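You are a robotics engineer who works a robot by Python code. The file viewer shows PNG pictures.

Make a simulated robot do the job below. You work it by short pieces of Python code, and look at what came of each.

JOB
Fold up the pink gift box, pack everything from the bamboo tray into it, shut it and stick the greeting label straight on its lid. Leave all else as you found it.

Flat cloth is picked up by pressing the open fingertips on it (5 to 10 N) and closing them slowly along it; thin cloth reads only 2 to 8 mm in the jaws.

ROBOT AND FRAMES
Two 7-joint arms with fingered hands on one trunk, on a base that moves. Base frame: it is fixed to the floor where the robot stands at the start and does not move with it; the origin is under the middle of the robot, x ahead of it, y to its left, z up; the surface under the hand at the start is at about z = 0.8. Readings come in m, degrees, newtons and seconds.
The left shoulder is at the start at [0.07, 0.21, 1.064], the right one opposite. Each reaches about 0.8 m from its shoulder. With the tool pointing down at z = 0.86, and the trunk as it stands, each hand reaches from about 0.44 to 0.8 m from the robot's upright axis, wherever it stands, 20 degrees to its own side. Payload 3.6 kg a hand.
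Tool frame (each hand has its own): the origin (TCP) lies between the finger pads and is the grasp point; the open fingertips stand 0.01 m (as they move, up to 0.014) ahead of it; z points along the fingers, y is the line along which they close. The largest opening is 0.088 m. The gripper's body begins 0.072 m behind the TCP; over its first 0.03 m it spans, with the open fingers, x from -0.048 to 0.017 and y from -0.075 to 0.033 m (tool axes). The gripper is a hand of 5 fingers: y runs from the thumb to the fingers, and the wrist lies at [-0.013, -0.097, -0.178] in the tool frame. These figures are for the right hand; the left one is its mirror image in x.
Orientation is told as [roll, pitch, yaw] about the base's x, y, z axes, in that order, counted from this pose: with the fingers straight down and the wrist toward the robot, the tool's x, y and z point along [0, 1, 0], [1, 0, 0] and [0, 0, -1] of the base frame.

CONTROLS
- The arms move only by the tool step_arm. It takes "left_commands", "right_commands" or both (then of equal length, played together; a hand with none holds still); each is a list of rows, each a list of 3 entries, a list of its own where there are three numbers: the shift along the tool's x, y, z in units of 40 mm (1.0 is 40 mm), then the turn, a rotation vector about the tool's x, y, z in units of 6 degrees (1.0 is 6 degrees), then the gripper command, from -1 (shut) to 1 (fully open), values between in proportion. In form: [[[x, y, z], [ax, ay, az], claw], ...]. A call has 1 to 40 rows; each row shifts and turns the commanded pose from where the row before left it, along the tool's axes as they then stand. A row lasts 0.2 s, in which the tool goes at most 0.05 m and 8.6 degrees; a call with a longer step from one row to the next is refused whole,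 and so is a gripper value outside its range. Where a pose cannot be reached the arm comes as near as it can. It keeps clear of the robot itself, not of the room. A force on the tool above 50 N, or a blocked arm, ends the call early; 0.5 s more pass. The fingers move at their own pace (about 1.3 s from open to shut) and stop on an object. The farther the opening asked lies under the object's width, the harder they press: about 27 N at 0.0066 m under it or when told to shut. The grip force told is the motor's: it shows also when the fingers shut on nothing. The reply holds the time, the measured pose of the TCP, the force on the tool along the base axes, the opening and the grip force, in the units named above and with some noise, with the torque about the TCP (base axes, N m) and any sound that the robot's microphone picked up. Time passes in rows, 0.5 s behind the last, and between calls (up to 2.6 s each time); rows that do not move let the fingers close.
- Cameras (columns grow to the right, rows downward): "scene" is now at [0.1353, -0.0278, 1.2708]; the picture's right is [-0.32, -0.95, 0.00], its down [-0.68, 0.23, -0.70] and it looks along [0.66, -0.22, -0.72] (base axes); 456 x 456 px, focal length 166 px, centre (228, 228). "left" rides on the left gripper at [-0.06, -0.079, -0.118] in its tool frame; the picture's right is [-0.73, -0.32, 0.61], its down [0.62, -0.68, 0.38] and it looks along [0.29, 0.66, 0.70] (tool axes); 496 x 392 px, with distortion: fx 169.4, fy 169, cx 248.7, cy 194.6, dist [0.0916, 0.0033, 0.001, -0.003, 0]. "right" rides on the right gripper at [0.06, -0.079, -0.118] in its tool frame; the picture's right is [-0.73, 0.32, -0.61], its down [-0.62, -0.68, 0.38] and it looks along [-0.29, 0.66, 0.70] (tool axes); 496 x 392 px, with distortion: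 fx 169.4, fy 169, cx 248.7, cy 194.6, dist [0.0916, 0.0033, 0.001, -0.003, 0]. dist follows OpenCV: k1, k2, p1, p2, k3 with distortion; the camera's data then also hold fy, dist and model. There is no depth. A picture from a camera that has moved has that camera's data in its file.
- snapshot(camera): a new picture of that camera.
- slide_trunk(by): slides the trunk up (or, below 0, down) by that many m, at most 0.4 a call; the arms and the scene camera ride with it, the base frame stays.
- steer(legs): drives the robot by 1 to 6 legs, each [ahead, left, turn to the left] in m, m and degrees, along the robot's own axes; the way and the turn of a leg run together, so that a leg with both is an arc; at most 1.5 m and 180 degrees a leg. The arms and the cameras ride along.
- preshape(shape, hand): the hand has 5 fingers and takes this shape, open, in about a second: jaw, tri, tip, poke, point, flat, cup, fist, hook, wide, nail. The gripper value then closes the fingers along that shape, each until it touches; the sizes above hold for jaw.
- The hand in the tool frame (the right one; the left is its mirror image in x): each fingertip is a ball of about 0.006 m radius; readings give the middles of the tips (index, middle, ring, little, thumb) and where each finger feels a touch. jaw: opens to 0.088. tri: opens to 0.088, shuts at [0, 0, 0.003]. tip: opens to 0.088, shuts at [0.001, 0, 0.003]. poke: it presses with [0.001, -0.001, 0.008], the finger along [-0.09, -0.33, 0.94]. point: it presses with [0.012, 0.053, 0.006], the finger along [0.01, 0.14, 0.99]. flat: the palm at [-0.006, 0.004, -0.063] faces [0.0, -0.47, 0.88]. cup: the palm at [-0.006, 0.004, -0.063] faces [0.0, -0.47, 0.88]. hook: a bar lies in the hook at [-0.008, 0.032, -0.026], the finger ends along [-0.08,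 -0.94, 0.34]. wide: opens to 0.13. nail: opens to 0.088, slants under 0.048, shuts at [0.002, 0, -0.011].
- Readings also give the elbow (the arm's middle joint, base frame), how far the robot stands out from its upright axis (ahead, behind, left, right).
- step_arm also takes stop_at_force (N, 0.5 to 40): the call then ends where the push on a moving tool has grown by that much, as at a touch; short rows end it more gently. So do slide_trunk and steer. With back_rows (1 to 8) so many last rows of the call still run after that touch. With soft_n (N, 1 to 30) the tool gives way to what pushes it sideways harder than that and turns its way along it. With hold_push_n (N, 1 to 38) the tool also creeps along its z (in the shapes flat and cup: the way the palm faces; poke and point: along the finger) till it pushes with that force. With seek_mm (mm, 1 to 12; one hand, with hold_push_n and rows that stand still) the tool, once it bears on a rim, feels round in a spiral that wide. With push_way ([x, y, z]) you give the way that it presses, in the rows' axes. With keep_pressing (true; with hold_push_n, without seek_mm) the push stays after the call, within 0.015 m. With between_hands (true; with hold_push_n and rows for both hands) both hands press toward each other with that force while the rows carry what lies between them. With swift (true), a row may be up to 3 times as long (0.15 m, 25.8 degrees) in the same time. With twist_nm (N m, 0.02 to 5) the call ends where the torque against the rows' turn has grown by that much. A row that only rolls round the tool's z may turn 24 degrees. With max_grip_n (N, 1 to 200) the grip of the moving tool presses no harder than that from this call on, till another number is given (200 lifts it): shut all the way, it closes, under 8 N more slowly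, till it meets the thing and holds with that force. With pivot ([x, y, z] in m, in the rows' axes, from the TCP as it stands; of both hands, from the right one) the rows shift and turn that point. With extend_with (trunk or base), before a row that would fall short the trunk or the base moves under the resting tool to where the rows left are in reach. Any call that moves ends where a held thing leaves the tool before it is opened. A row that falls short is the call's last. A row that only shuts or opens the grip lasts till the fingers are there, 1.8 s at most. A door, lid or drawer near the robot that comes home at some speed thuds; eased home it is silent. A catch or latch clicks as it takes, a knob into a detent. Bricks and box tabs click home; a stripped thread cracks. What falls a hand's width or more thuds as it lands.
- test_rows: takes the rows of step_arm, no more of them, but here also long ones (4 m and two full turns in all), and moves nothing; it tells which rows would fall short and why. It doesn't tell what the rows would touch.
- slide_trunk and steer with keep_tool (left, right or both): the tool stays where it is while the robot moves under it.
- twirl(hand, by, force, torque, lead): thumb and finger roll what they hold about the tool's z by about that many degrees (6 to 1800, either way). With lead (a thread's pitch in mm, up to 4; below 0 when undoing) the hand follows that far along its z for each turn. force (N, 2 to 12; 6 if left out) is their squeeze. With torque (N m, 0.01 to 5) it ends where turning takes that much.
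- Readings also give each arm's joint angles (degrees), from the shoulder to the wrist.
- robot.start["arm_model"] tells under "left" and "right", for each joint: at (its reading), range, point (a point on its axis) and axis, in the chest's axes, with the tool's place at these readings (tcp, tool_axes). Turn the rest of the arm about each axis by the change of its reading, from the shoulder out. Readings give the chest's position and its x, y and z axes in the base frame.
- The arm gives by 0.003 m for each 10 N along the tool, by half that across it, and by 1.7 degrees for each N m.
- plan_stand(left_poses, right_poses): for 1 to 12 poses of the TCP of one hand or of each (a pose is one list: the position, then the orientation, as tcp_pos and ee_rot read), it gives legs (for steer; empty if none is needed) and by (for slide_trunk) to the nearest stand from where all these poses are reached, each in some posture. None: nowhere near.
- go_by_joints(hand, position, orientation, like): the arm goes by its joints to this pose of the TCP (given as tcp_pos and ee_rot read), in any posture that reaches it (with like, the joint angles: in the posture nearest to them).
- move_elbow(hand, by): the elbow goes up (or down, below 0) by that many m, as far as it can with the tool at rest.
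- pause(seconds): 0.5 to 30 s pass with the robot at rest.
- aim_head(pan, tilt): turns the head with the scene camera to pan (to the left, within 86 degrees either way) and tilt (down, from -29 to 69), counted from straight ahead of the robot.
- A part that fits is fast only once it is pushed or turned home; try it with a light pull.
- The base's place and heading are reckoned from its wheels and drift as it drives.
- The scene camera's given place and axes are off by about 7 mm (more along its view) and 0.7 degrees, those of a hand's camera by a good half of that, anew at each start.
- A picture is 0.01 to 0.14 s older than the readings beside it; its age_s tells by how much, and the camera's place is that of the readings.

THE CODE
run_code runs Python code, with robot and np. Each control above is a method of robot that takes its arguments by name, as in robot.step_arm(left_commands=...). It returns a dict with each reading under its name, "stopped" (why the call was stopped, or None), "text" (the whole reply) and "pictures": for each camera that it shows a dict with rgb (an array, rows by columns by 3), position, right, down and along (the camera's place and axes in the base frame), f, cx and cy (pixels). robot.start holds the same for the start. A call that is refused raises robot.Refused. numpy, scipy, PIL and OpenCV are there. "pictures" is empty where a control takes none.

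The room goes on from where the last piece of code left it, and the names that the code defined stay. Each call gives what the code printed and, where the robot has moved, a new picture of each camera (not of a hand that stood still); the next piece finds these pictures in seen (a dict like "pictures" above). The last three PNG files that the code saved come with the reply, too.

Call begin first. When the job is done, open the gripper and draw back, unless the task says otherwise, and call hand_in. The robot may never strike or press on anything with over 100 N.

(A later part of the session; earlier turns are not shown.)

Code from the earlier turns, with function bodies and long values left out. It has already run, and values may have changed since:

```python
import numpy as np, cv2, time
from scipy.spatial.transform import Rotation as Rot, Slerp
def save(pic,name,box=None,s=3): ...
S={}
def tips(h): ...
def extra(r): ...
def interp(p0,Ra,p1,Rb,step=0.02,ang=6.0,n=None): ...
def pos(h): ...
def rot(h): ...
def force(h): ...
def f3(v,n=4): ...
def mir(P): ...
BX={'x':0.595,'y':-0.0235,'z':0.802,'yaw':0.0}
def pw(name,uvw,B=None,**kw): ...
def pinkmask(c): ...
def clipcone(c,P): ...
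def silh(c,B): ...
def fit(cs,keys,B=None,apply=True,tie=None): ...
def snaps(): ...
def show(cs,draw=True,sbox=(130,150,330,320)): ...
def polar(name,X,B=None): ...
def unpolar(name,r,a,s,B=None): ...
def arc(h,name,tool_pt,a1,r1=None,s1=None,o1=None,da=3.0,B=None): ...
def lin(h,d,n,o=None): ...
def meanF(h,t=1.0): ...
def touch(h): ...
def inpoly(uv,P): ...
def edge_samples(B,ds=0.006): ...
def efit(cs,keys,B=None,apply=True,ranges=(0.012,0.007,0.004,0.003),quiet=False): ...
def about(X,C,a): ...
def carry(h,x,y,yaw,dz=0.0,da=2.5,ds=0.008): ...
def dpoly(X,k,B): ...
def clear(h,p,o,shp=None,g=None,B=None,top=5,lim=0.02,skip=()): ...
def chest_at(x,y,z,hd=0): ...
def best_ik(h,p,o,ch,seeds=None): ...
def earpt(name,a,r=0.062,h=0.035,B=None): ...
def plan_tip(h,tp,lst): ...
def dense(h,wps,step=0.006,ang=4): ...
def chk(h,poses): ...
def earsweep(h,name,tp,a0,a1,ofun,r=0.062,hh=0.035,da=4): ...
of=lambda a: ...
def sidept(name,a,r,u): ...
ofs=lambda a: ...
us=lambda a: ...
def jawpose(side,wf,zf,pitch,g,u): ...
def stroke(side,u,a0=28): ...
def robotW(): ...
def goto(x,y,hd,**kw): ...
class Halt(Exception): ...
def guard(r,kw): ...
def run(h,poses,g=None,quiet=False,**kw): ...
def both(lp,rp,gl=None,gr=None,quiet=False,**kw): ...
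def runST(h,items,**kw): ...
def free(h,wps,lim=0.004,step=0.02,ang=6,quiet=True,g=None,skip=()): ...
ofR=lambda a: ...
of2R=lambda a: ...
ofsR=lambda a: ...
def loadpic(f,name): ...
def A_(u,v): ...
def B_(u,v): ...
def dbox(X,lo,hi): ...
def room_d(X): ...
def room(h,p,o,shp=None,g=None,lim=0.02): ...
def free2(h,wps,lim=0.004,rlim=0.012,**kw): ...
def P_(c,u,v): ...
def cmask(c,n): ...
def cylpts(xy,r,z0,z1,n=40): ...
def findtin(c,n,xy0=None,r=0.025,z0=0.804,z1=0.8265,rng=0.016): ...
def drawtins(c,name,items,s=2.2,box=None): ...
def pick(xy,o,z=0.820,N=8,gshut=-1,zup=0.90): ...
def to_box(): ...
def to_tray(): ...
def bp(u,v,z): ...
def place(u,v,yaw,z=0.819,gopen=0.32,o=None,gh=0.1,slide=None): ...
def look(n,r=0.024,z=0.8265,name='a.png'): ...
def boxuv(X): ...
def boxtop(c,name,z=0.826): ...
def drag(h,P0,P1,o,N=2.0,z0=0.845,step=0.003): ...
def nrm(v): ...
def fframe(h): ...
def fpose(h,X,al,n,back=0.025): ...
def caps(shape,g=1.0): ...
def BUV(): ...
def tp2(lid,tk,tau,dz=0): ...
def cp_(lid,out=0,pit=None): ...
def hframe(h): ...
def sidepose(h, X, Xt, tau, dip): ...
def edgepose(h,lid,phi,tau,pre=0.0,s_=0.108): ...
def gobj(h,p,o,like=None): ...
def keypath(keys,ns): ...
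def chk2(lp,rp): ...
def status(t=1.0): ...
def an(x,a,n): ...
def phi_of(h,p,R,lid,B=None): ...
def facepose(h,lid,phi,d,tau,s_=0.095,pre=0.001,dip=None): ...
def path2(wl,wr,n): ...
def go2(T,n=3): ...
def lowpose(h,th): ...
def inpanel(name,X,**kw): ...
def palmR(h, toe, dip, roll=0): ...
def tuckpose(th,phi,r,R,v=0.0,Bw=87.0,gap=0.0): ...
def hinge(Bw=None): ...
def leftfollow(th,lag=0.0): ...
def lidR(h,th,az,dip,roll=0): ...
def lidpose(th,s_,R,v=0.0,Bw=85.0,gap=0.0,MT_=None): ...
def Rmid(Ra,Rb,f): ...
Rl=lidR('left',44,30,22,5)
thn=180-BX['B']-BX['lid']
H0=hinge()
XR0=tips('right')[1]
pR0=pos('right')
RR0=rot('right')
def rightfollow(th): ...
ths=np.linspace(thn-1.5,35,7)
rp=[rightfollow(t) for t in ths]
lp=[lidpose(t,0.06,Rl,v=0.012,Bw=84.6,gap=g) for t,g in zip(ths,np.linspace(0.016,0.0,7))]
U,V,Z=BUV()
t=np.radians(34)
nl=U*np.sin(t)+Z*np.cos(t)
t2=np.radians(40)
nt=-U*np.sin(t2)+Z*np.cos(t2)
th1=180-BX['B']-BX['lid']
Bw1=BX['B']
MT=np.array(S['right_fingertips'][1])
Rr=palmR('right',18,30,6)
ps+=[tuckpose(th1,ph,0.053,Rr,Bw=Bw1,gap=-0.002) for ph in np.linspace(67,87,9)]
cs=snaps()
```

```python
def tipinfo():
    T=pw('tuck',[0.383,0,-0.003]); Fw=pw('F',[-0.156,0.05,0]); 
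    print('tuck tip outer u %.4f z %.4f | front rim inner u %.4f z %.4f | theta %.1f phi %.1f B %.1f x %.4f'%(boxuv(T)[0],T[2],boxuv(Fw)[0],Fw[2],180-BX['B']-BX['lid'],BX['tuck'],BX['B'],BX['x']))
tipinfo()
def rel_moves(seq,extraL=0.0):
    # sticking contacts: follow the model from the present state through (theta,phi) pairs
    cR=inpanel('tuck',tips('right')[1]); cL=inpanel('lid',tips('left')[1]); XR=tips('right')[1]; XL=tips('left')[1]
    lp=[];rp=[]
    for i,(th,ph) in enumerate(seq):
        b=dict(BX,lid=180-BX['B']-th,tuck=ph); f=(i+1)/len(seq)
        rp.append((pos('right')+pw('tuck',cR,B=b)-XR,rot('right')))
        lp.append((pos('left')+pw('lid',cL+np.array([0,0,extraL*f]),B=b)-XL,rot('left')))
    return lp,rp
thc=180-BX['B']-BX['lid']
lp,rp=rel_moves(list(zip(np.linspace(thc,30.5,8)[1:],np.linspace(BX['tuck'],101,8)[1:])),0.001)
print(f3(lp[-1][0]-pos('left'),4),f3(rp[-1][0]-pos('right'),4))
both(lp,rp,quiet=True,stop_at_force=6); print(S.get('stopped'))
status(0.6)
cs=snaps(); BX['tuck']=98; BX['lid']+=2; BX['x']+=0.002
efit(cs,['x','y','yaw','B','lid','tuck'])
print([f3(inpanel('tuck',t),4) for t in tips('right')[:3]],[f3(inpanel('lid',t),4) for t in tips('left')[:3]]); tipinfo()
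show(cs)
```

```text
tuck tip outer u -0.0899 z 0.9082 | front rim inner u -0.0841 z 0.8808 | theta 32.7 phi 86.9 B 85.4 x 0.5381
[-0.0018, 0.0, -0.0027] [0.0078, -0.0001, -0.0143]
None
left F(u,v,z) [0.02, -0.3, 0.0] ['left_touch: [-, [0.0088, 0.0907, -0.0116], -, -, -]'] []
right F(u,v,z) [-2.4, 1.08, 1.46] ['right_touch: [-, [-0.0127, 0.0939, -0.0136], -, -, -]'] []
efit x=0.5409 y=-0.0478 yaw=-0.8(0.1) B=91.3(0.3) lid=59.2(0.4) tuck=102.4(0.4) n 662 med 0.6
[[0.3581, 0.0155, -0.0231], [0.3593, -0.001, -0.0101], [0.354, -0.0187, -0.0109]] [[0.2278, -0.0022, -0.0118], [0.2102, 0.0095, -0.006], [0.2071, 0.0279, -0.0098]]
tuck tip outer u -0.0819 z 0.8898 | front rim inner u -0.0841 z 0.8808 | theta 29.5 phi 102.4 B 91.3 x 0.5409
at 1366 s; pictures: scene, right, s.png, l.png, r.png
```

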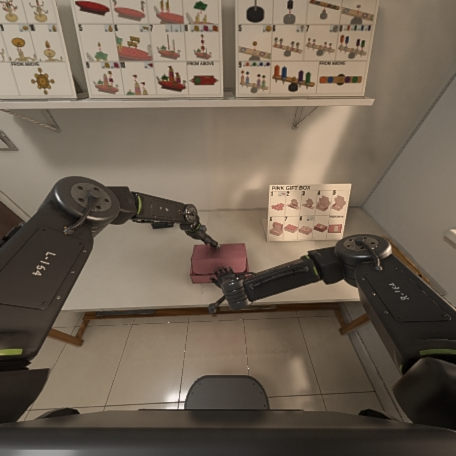

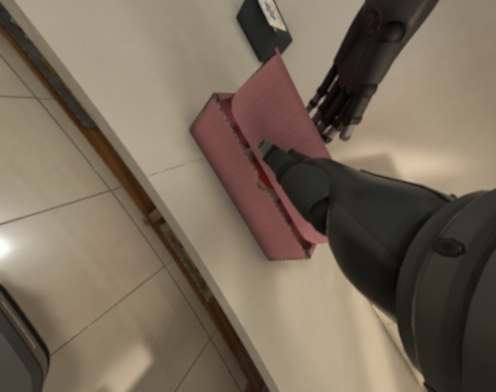

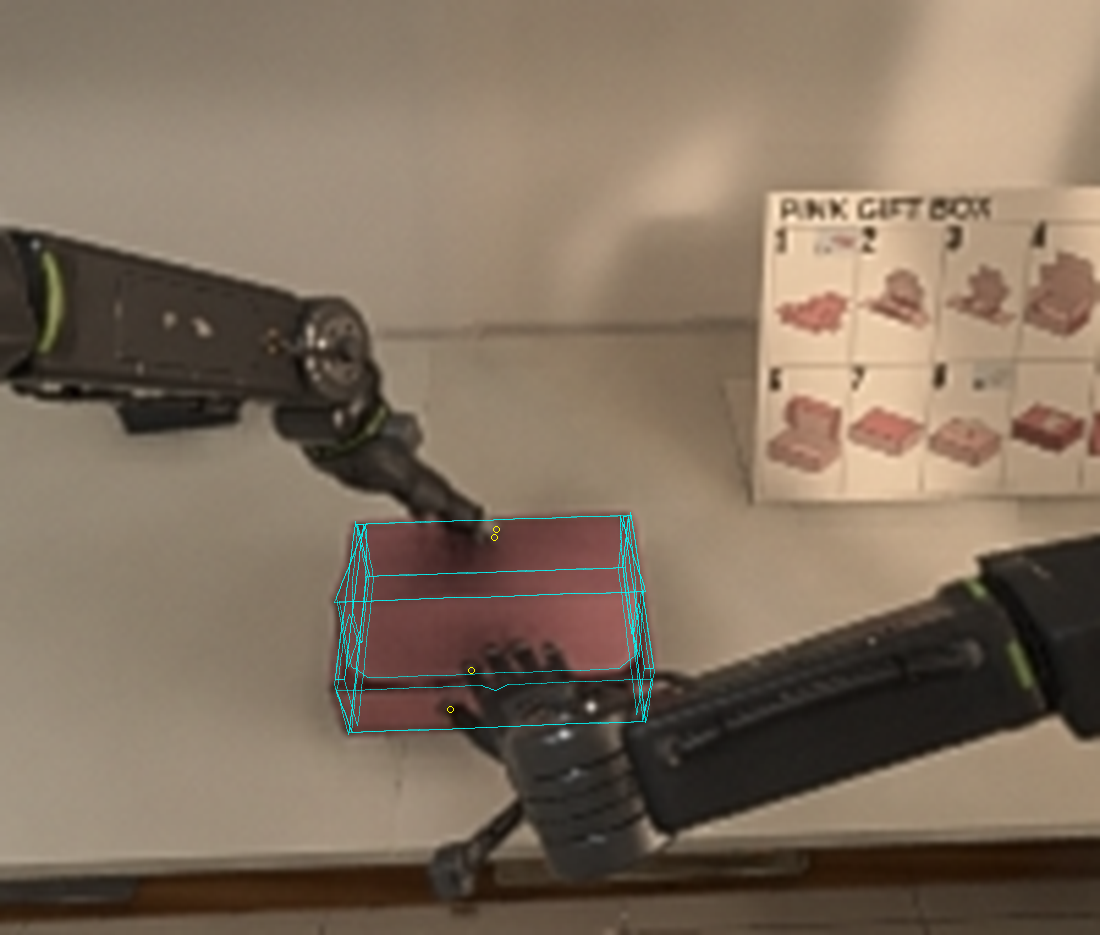

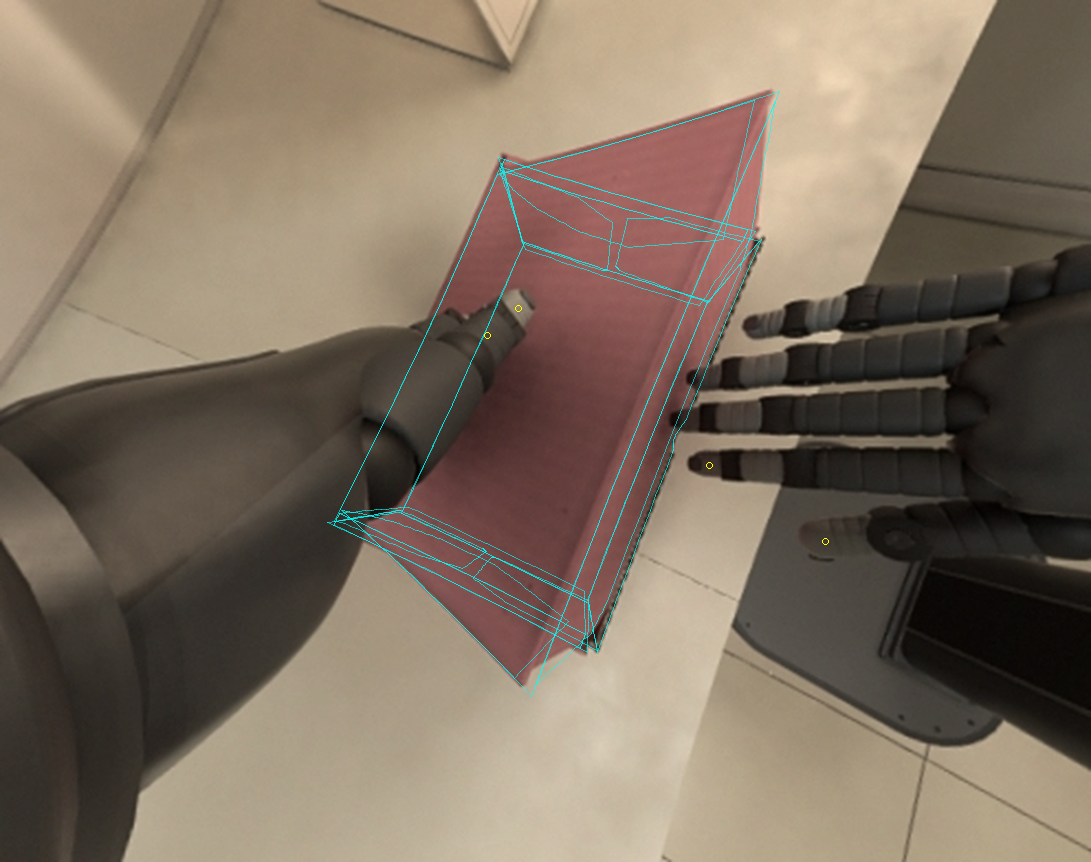

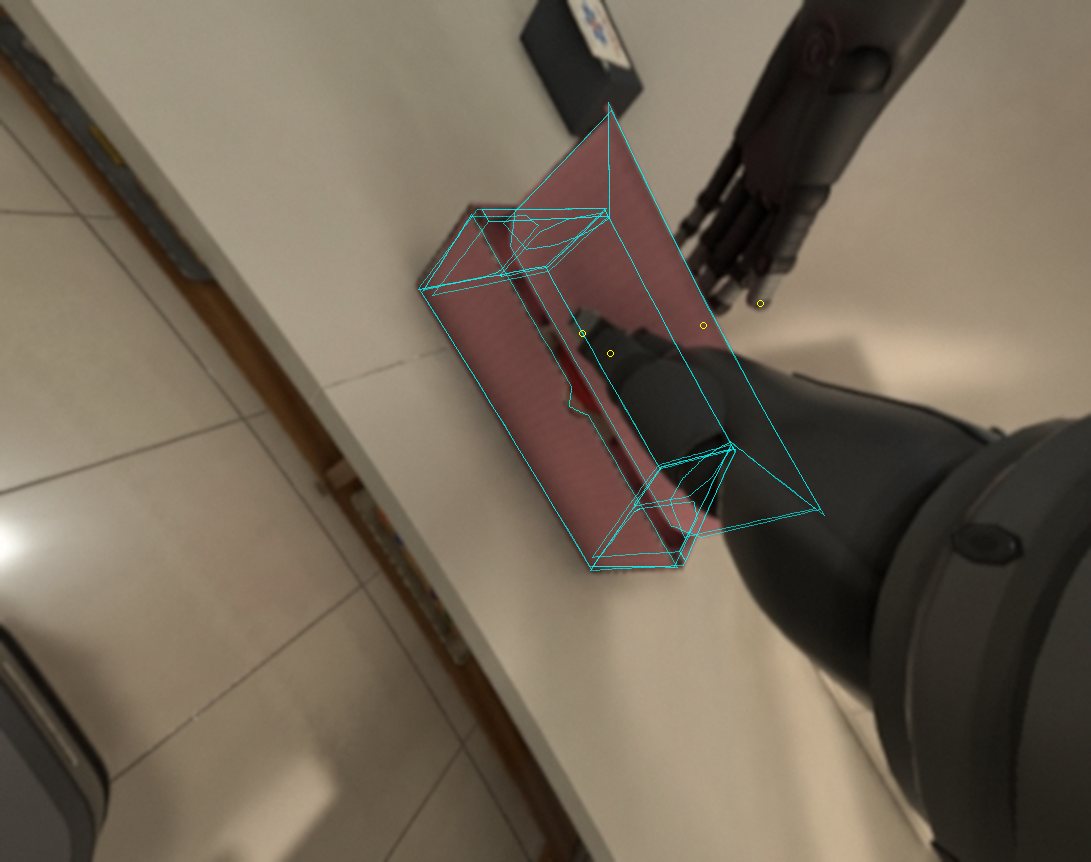

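```python
c=cs[1]; print('left cam',f3(np.r_[boxuv(c['position']),c['position'][2]]),'right cam',f3(np.r_[boxuv(cs[2]['position']),cs[2]['position'][2]]))
save(cs[1],'a.png',(280,30,400,190),6)
save(cs[1],'b.png',(220,180,340,330),6)
save(cs[2],'c.png',(180,70,340,270),5)
```

```text
left cam [-0.0513, 0.0428, 1.091] right cam [-0.2611, 0.0178, 1.0172]
at 1366 s; pictures: a.png, b.png, c.png
```

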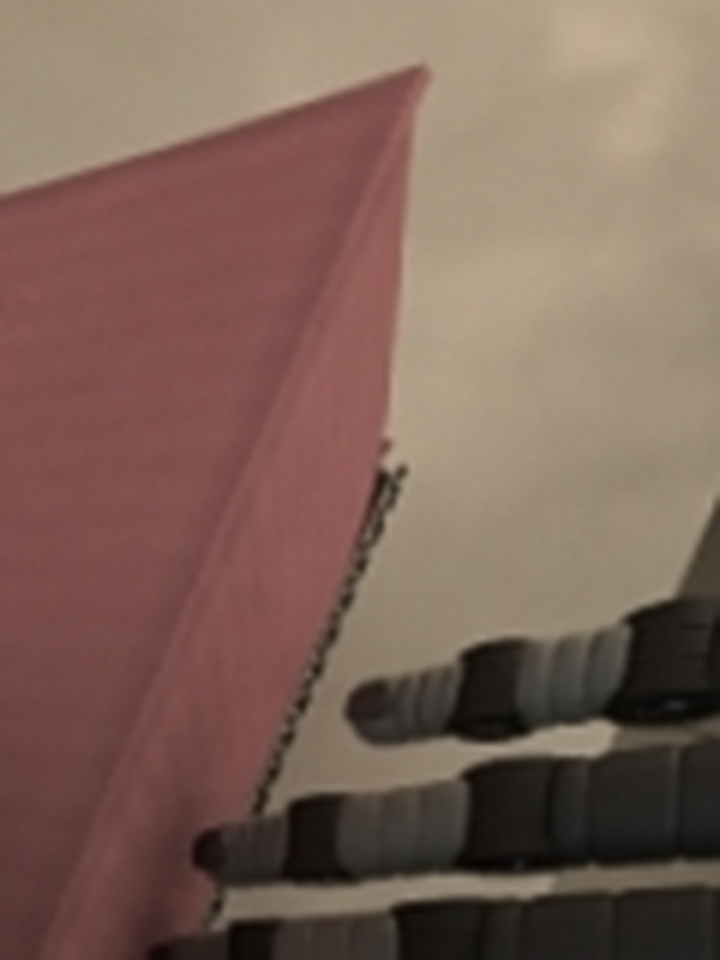

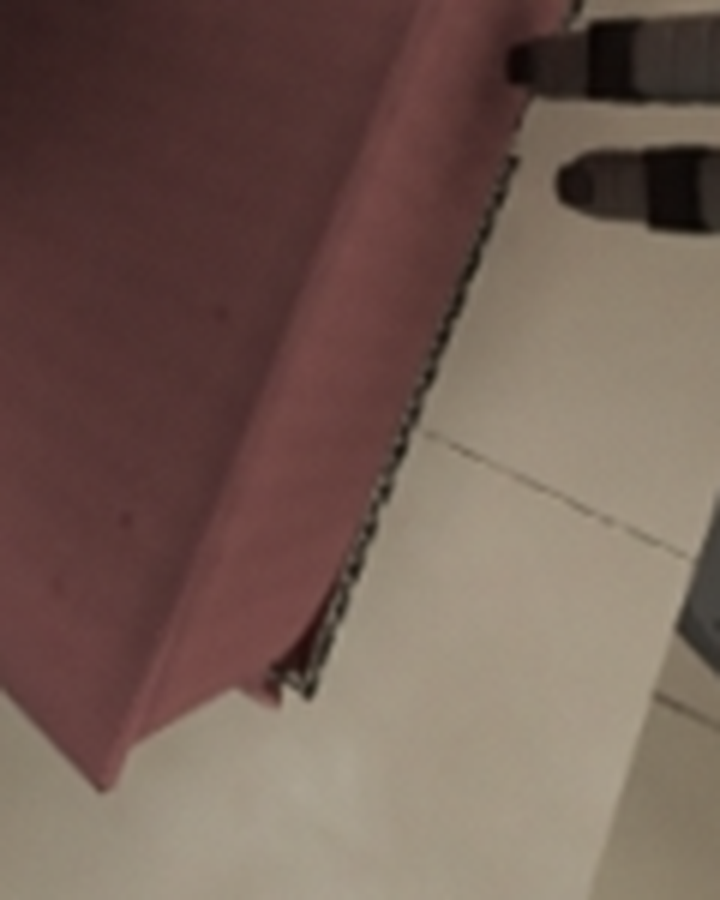

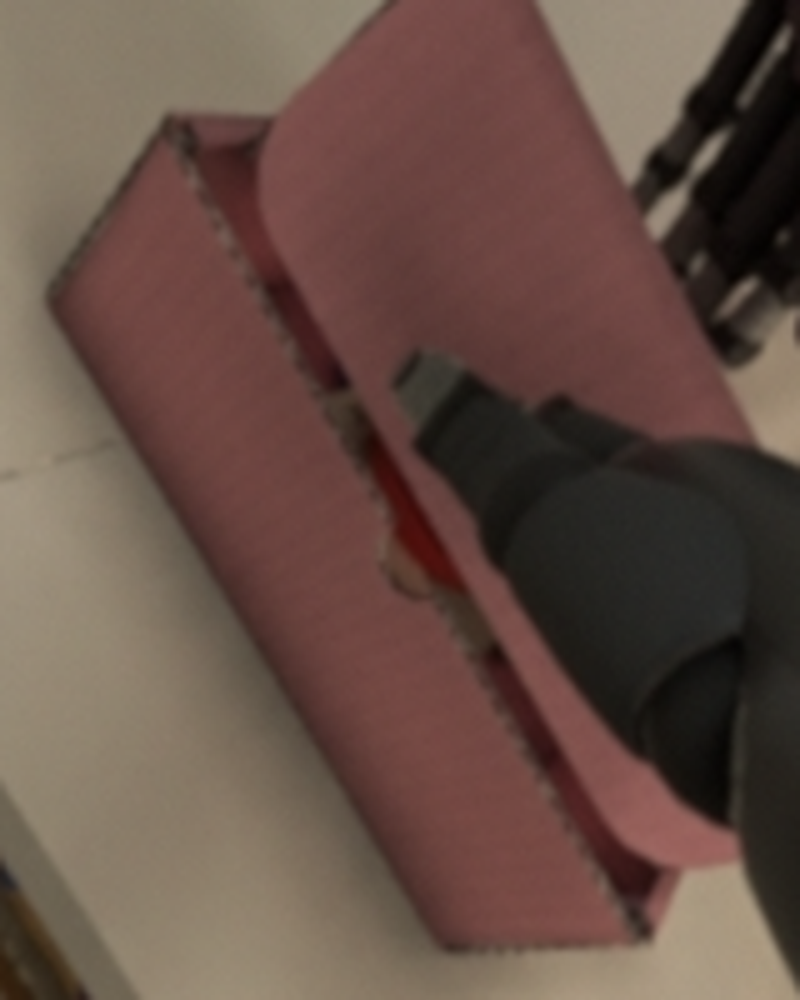

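```python
U,V,Z=BUV()
t=np.radians(29); nl=U*np.sin(t)+Z*np.cos(t)
pl,pr=pos('left'),pos('right'); Rl_,Rr_=rot('left'),rot('right')
lp=[(pl-nl*d,Rl_) for d in (0.001,0.002,0.003,0.004,0.005)]
rp=[(pr+U*a-Z*b,Rr_) for a,b in ((0,0),(0.001,0.0005),(0.002,0.002),(0.0025,0.004),(0.003,0.006))]
both(lp,rp,quiet=True,stop_at_force=6); print(S.get('stopped'))
status(0.5)
cs=snaps(); BX['tuck']=103; BX['lid']=180-27.5-88; BX['B']=88
efit(cs,['x','y','yaw','B','lid','tuck']); tipinfo()
save(cs[1],'a.png',(280,30,400,190),6)
save(cs[1],'b.png',(220,180,340,330),6)
save(cs[2],'c.png',(180,70,340,270),5)
```

```text
None
left F(u,v,z) [1.77, 0.81, 4.51] ['left_touch: [-, [0.0082, 0.0902, -0.0124], -, -, -]'] []
right F(u,v,z) [-3.42, -0.28, -0.46] ['right_touch: [-, [-0.0132, 0.0959, -0.0165], -, -, -]'] []
efit x=0.5406 y=-0.0484 yaw=-0.7(0.1) B=91.8(0.3) lid=59.7(0.4) tuck=102.8(0.4) n 655 med 0.7
tuck tip outer u -0.0821 z 0.8872 | front rim inner u -0.0841 z 0.8808 | theta 28.6 phi 102.8 B 91.8 x 0.5406
at 1370 s; pictures: scene, right, left, a.png, b.png, c.png
```

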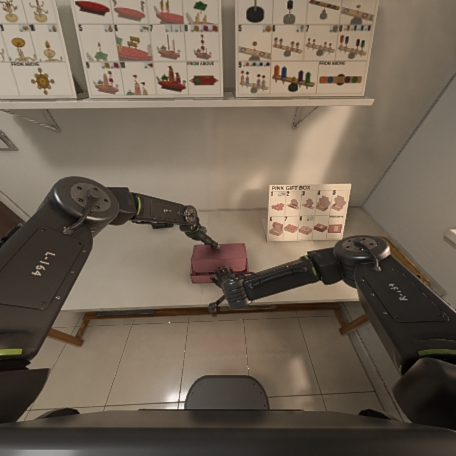

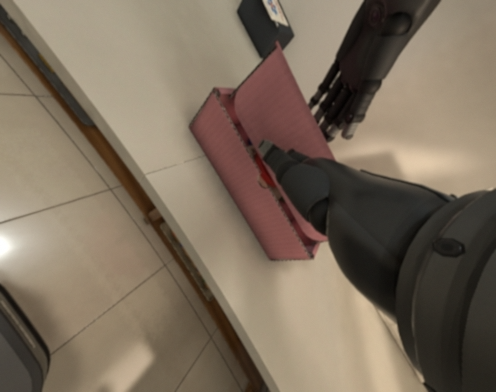

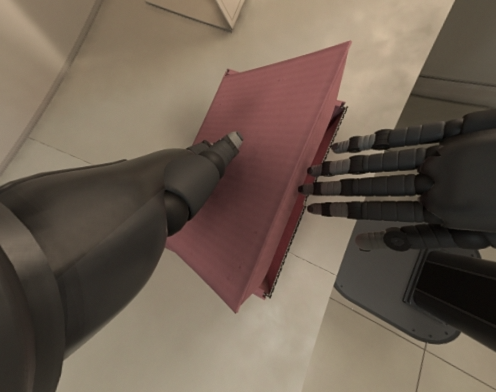

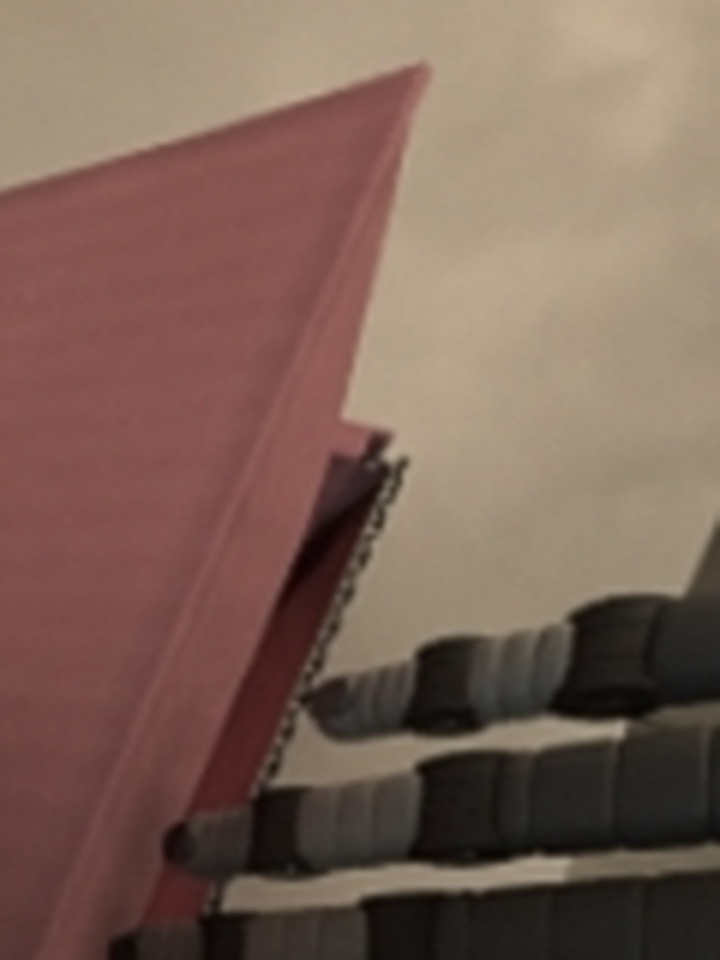

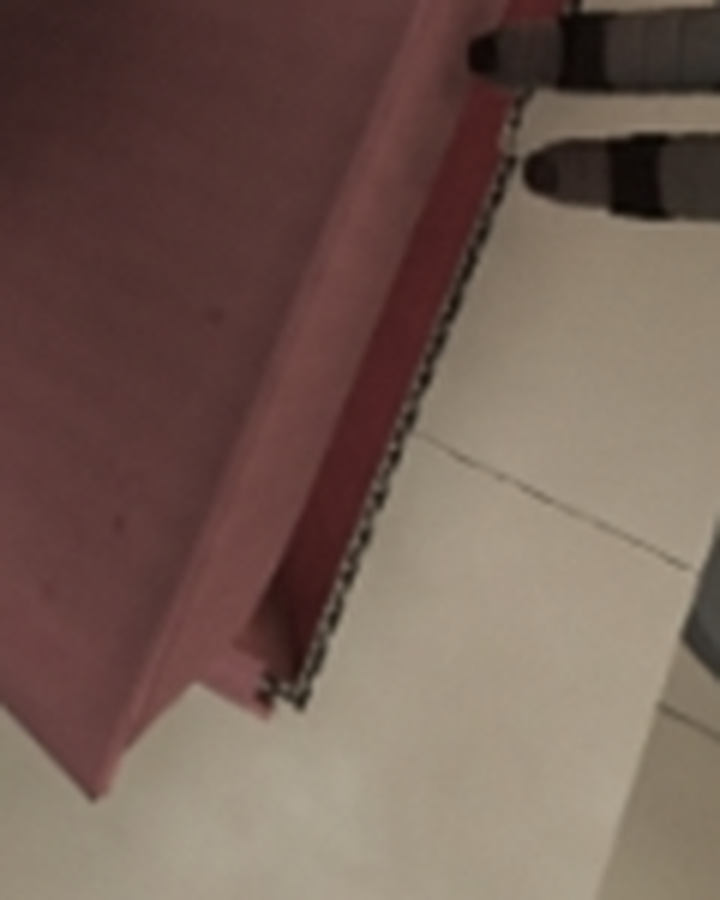

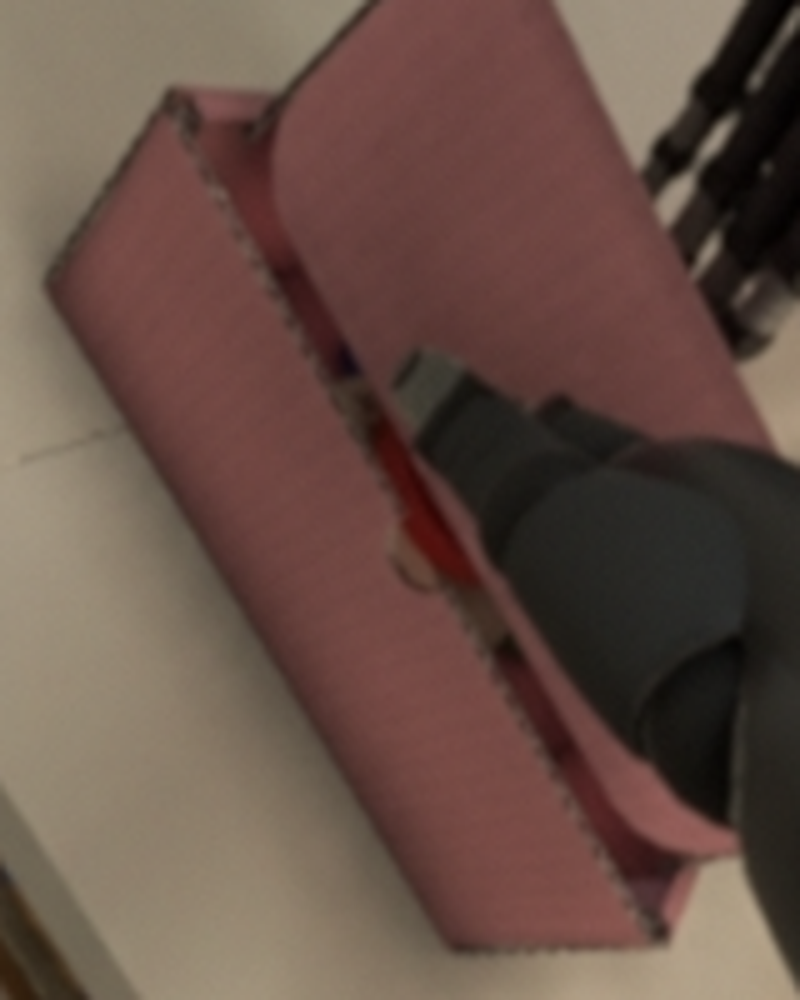

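```python
t=np.radians(25); nl=U*np.sin(t)+Z*np.cos(t)
pl,pr=pos('left'),pos('right'); Rl_,Rr_=rot('left'),rot('right')
n=7
lp=[(pl-nl*0.0065*(i+1)/n,Rl_) for i in range(n)]
rp=[(pr-U*0.004*(i+1)/n-Z*0.015*(i+1)/n,Rr_) for i in range(n)]
both(lp,rp,quiet=True,stop_at_force=7); print(S.get('stopped'))
print(force('left'),force('right'),touch('right'))
cs=snaps()
save(cs[1],'a.png',(220,20,400,330),3)
save(cs[2],'c.png',(180,50,360,270),5)
print([f3(np.r_[boxuv(t),t[2]],4) for t in tips('right')])
```

```text
None
[ 1.57829826 -0.09473435  3.9       ] [-2.69258048  0.00321856  0.1       ] ['right_touch: [-, [-0.0127, 0.0958, -0.0173], -, -, -]']
[[-0.0943, 0.0154, 0.8994], [-0.0791, 0.0005, 0.898], [-0.0816, -0.0189, 0.8997], [-0.0905, -0.0417, 0.9139], [-0.1337, 0.0285, 0.9164]]
at 1372 s; pictures: scene, right, left, a.png, c.png
```

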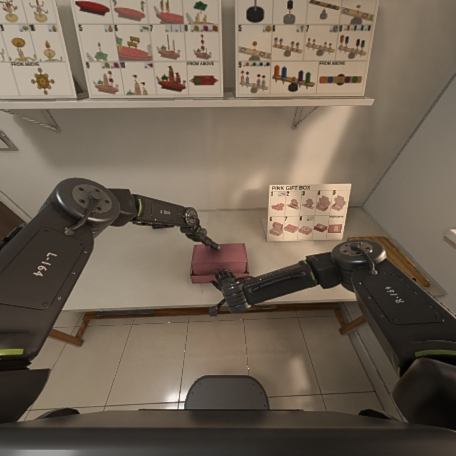

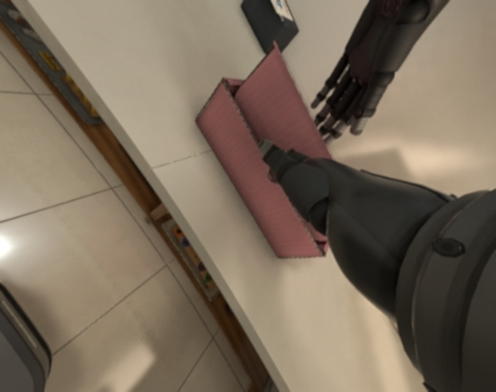

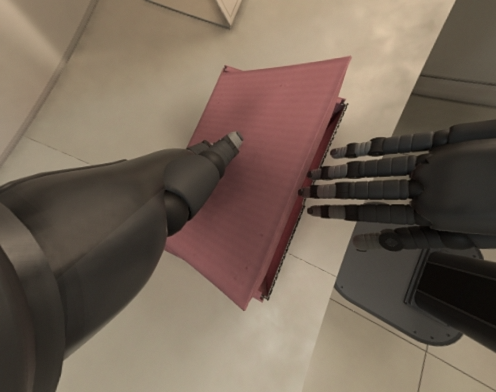

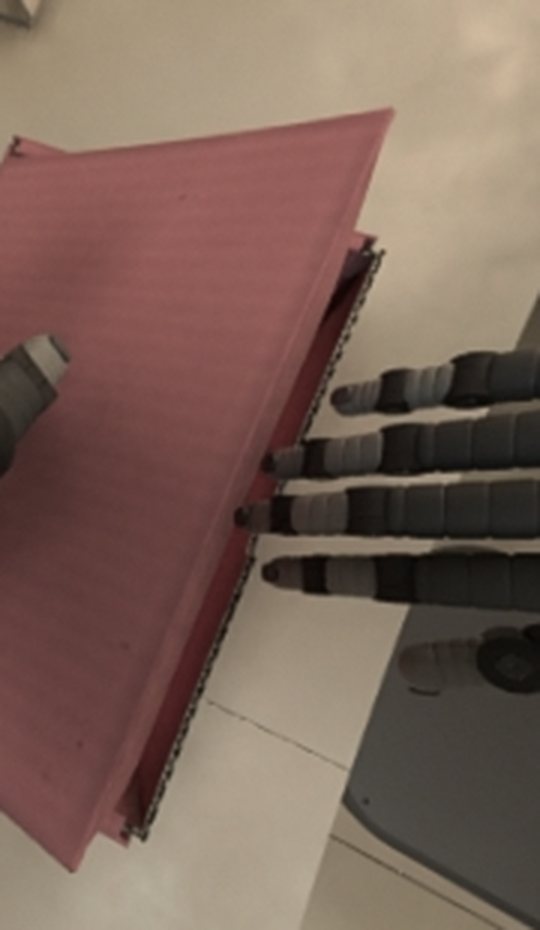

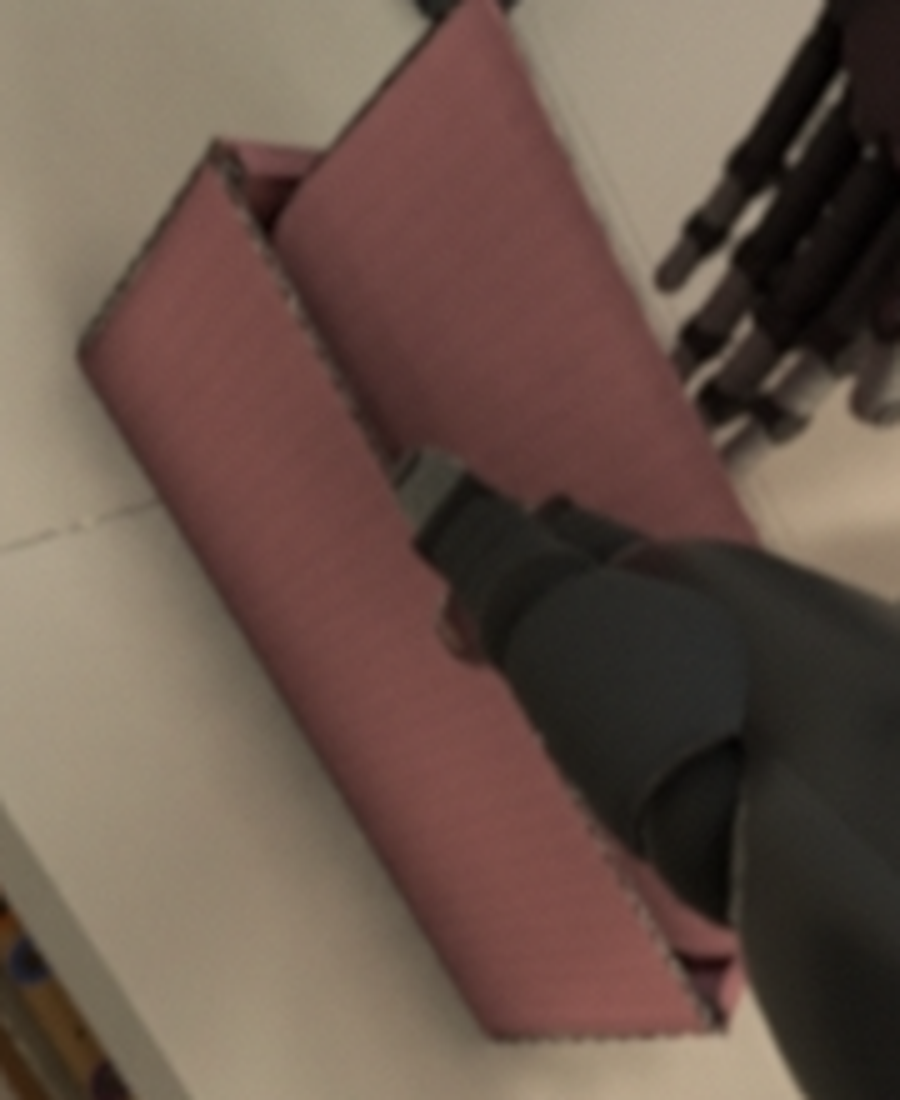

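```python
t=np.radians(20); nl=U*np.sin(t)+Z*np.cos(t)
pl,pr=pos('left'),pos('right'); Rl_,Rr_=rot('left'),rot('right')
lp=[(pl-nl*d,Rl_) for d in (0.001,0.002,0.003,0.004,0.005,0.006,0.007,0.008)]
rp=[(pr-U*a-Z*b,Rr_) for a,b in ((0.001,0.002),(0.003,0.004),(0.006,0.005),(0.009,0.005),(0.013,0.005),(0.018,0.004),(0.025,0.002),(0.035,0))]
both(lp,rp,quiet=True,stop_at_force=8); print(S.get('stopped'))
status(0.5)
cs=snaps(); BX.update(B=87,lid=77,tuck=98,x=0.539)
efit(cs,['x','y','yaw','B','lid','tuck']); tipinfo()
show(cs)
```

```text
None
left F(u,v,z) [0.73, 0.15, 3.79] ['left_touch: [-, [0.0105, 0.0915, -0.0132], -, -, -]'] []
right F(u,v,z) [0.02, 0.12, 0.06] [] []
efit x=0.5390 y=-0.0484 yaw=-0.7(0.1) B=92.1(0.3) lid=71.0(0.3) tuck=98.1(0.8) n 622 med 0.66
tuck tip outer u -0.0862 z 0.8561 | front rim inner u -0.0841 z 0.8808 | theta 16.9 phi 98.1 B 92.1 x 0.5390
at 1377 s; pictures: scene, right, left, s.png, l.png, r.png
```

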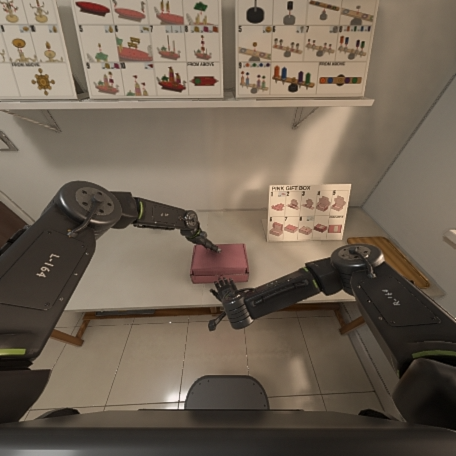

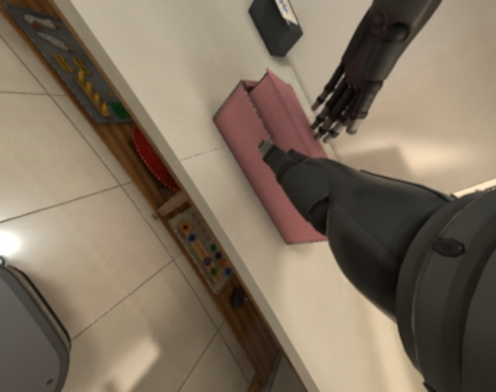

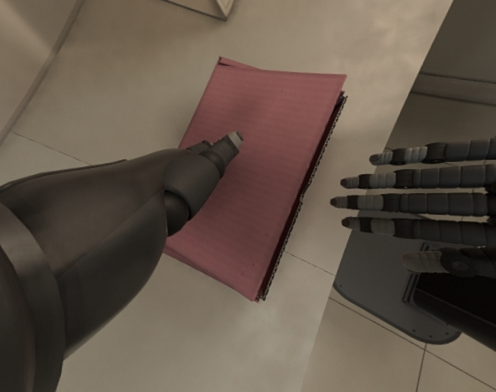

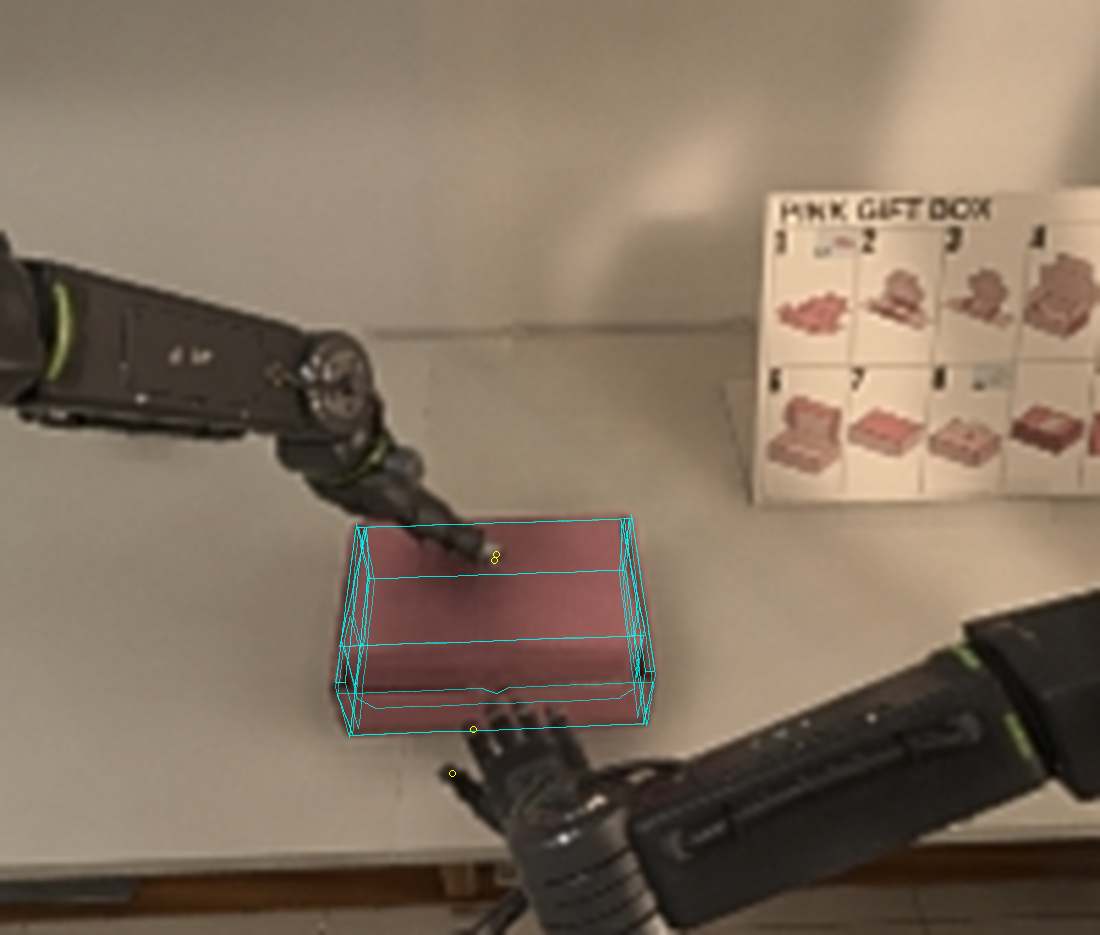

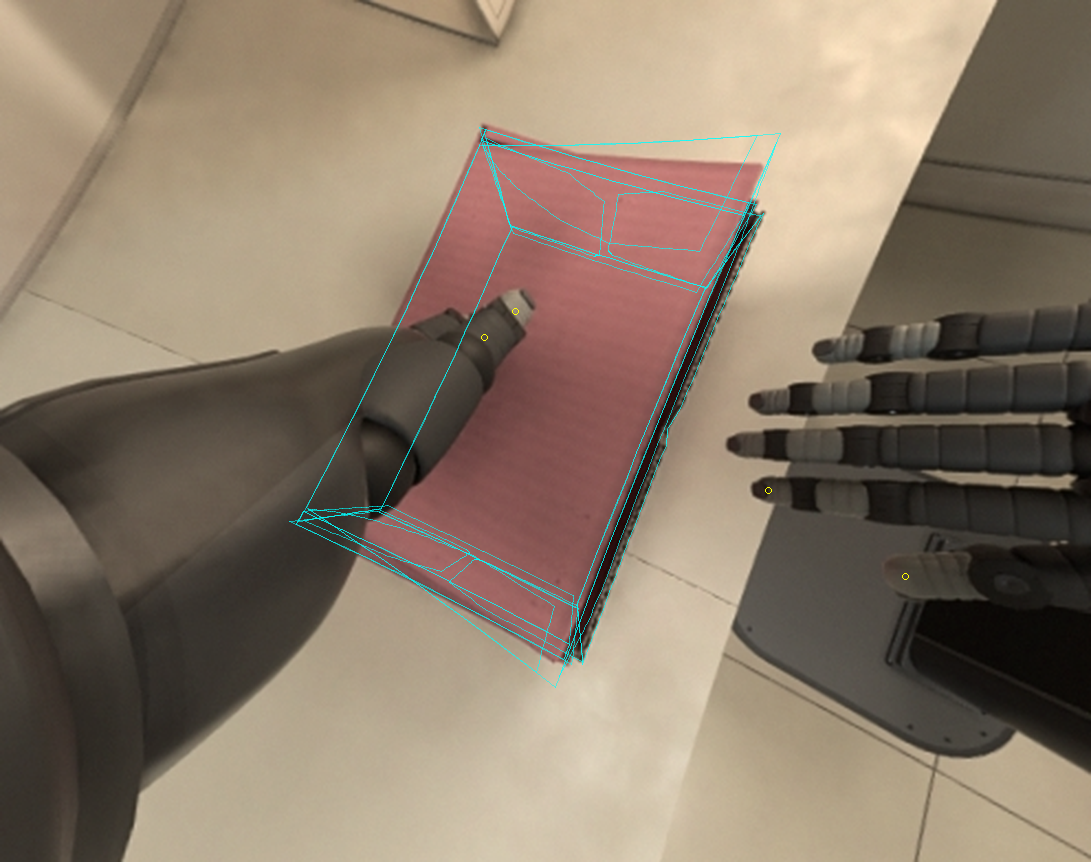

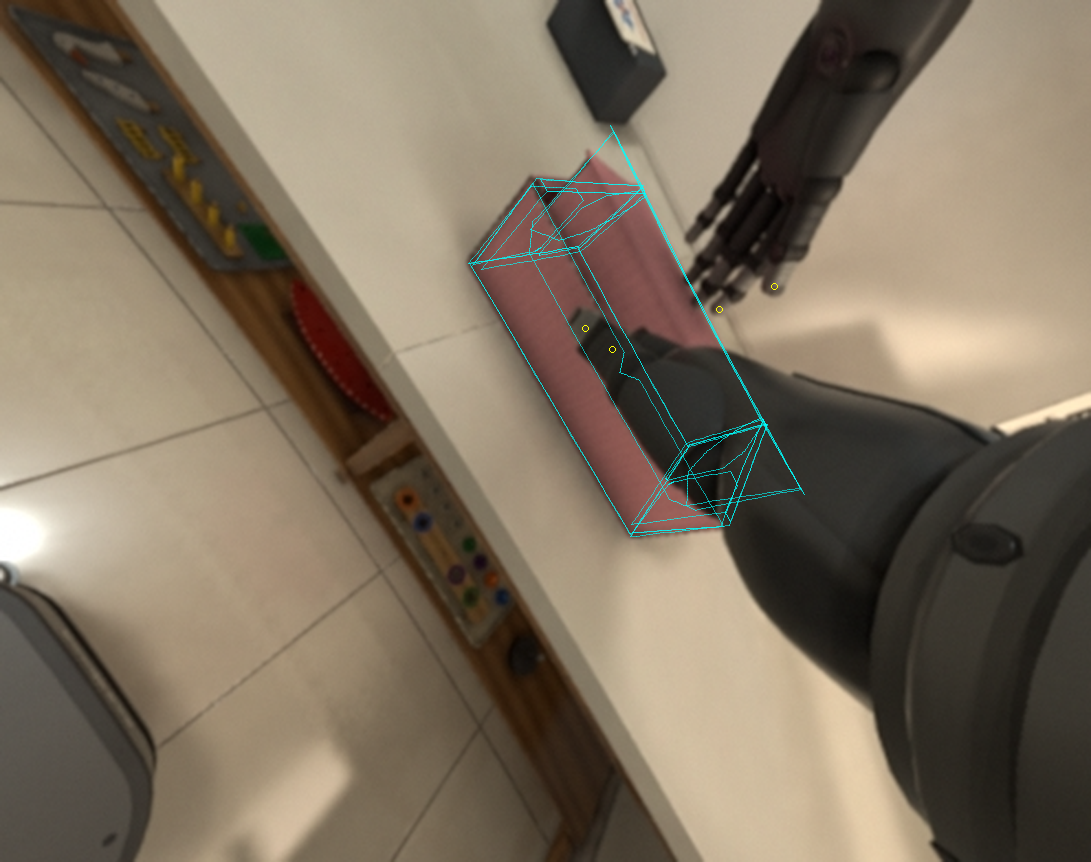

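```python
BX.update(B=88,lid=82.5,tuck=93)
efit(cs,['x','y','yaw','B','lid']); tipinfo()
U,V,Z=BUV()
Rr=palmR('right',22,32,6)
Xt=bp(-0.058,-0.025,0.935)
pt=Xt-Rr@MT
print([f3(np.r_[boxuv(t),t[2]],3) for t in tips('left')])
free('right',[(pos('right')+Z*0.045,Rr),(pt,Rr)],lim=0.003)
r=run('right',[(pt-Z*0.004*k,Rr) for k in range(1,13)],quiet=True,stop_at_force=4.5)
print(S.get('stopped'),extra(r))
status(1.0)
print([f3(np.r_[boxuv(t),t[2]],4) for t in tips('right')[:3]])
cs=snaps(); BX.update(B=88,lid=91,tuck=88)
efit(cs,['x','y','yaw','B','lid']); tipinfo()
show(cs,draw=False)
```

```text
efit x=0.5394 y=-0.0488 yaw=-1.2(0.1) B=90.5(0.3) lid=77.8(0.4) n 615 med 0.73
tuck tip outer u -0.0874 z 0.8427 | front rim inner u -0.0841 z 0.8808 | theta 11.8 phi 93.0 B 90.5 x 0.5394
[[0.013, -0.0, 0.91], [0.025, 0.012, 0.897], [0.03, 0.03, 0.898], [0.032, 0.056, 0.911], [-0.01, -0.003, 0.949]]
None ['right_touch: [-, [-0.0094, 0.0893, -0.0122], -, -, -]', "right joints allow a turn about the tool's z of: [110.0, -50.0]"]
left F(u,v,z) [0.03, 0.02, 0.35] [] []
right F(u,v,z) [0.03, -0.3, 1.15] ['right_touch: [-, [-0.0091, 0.089, -0.0112], -, -, -]'] []
[[-0.0711, -0.0108, 0.8917], [-0.0563, -0.0256, 0.8872], [-0.0561, -0.0441, 0.892]]
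efit x=0.5399 y=-0.0499 yaw=-1.1(0.1) B=92.2(0.3) lid=88.0(0.4) n 716 med 0.6
tuck tip outer u -0.0843 z 0.8097 | front rim inner u -0.0841 z 0.8808 | theta -0.2 phi 88.0 B 92.2 x 0.5399
at 1385 s; pictures: scene, right, s.png, l.png, r.png
```

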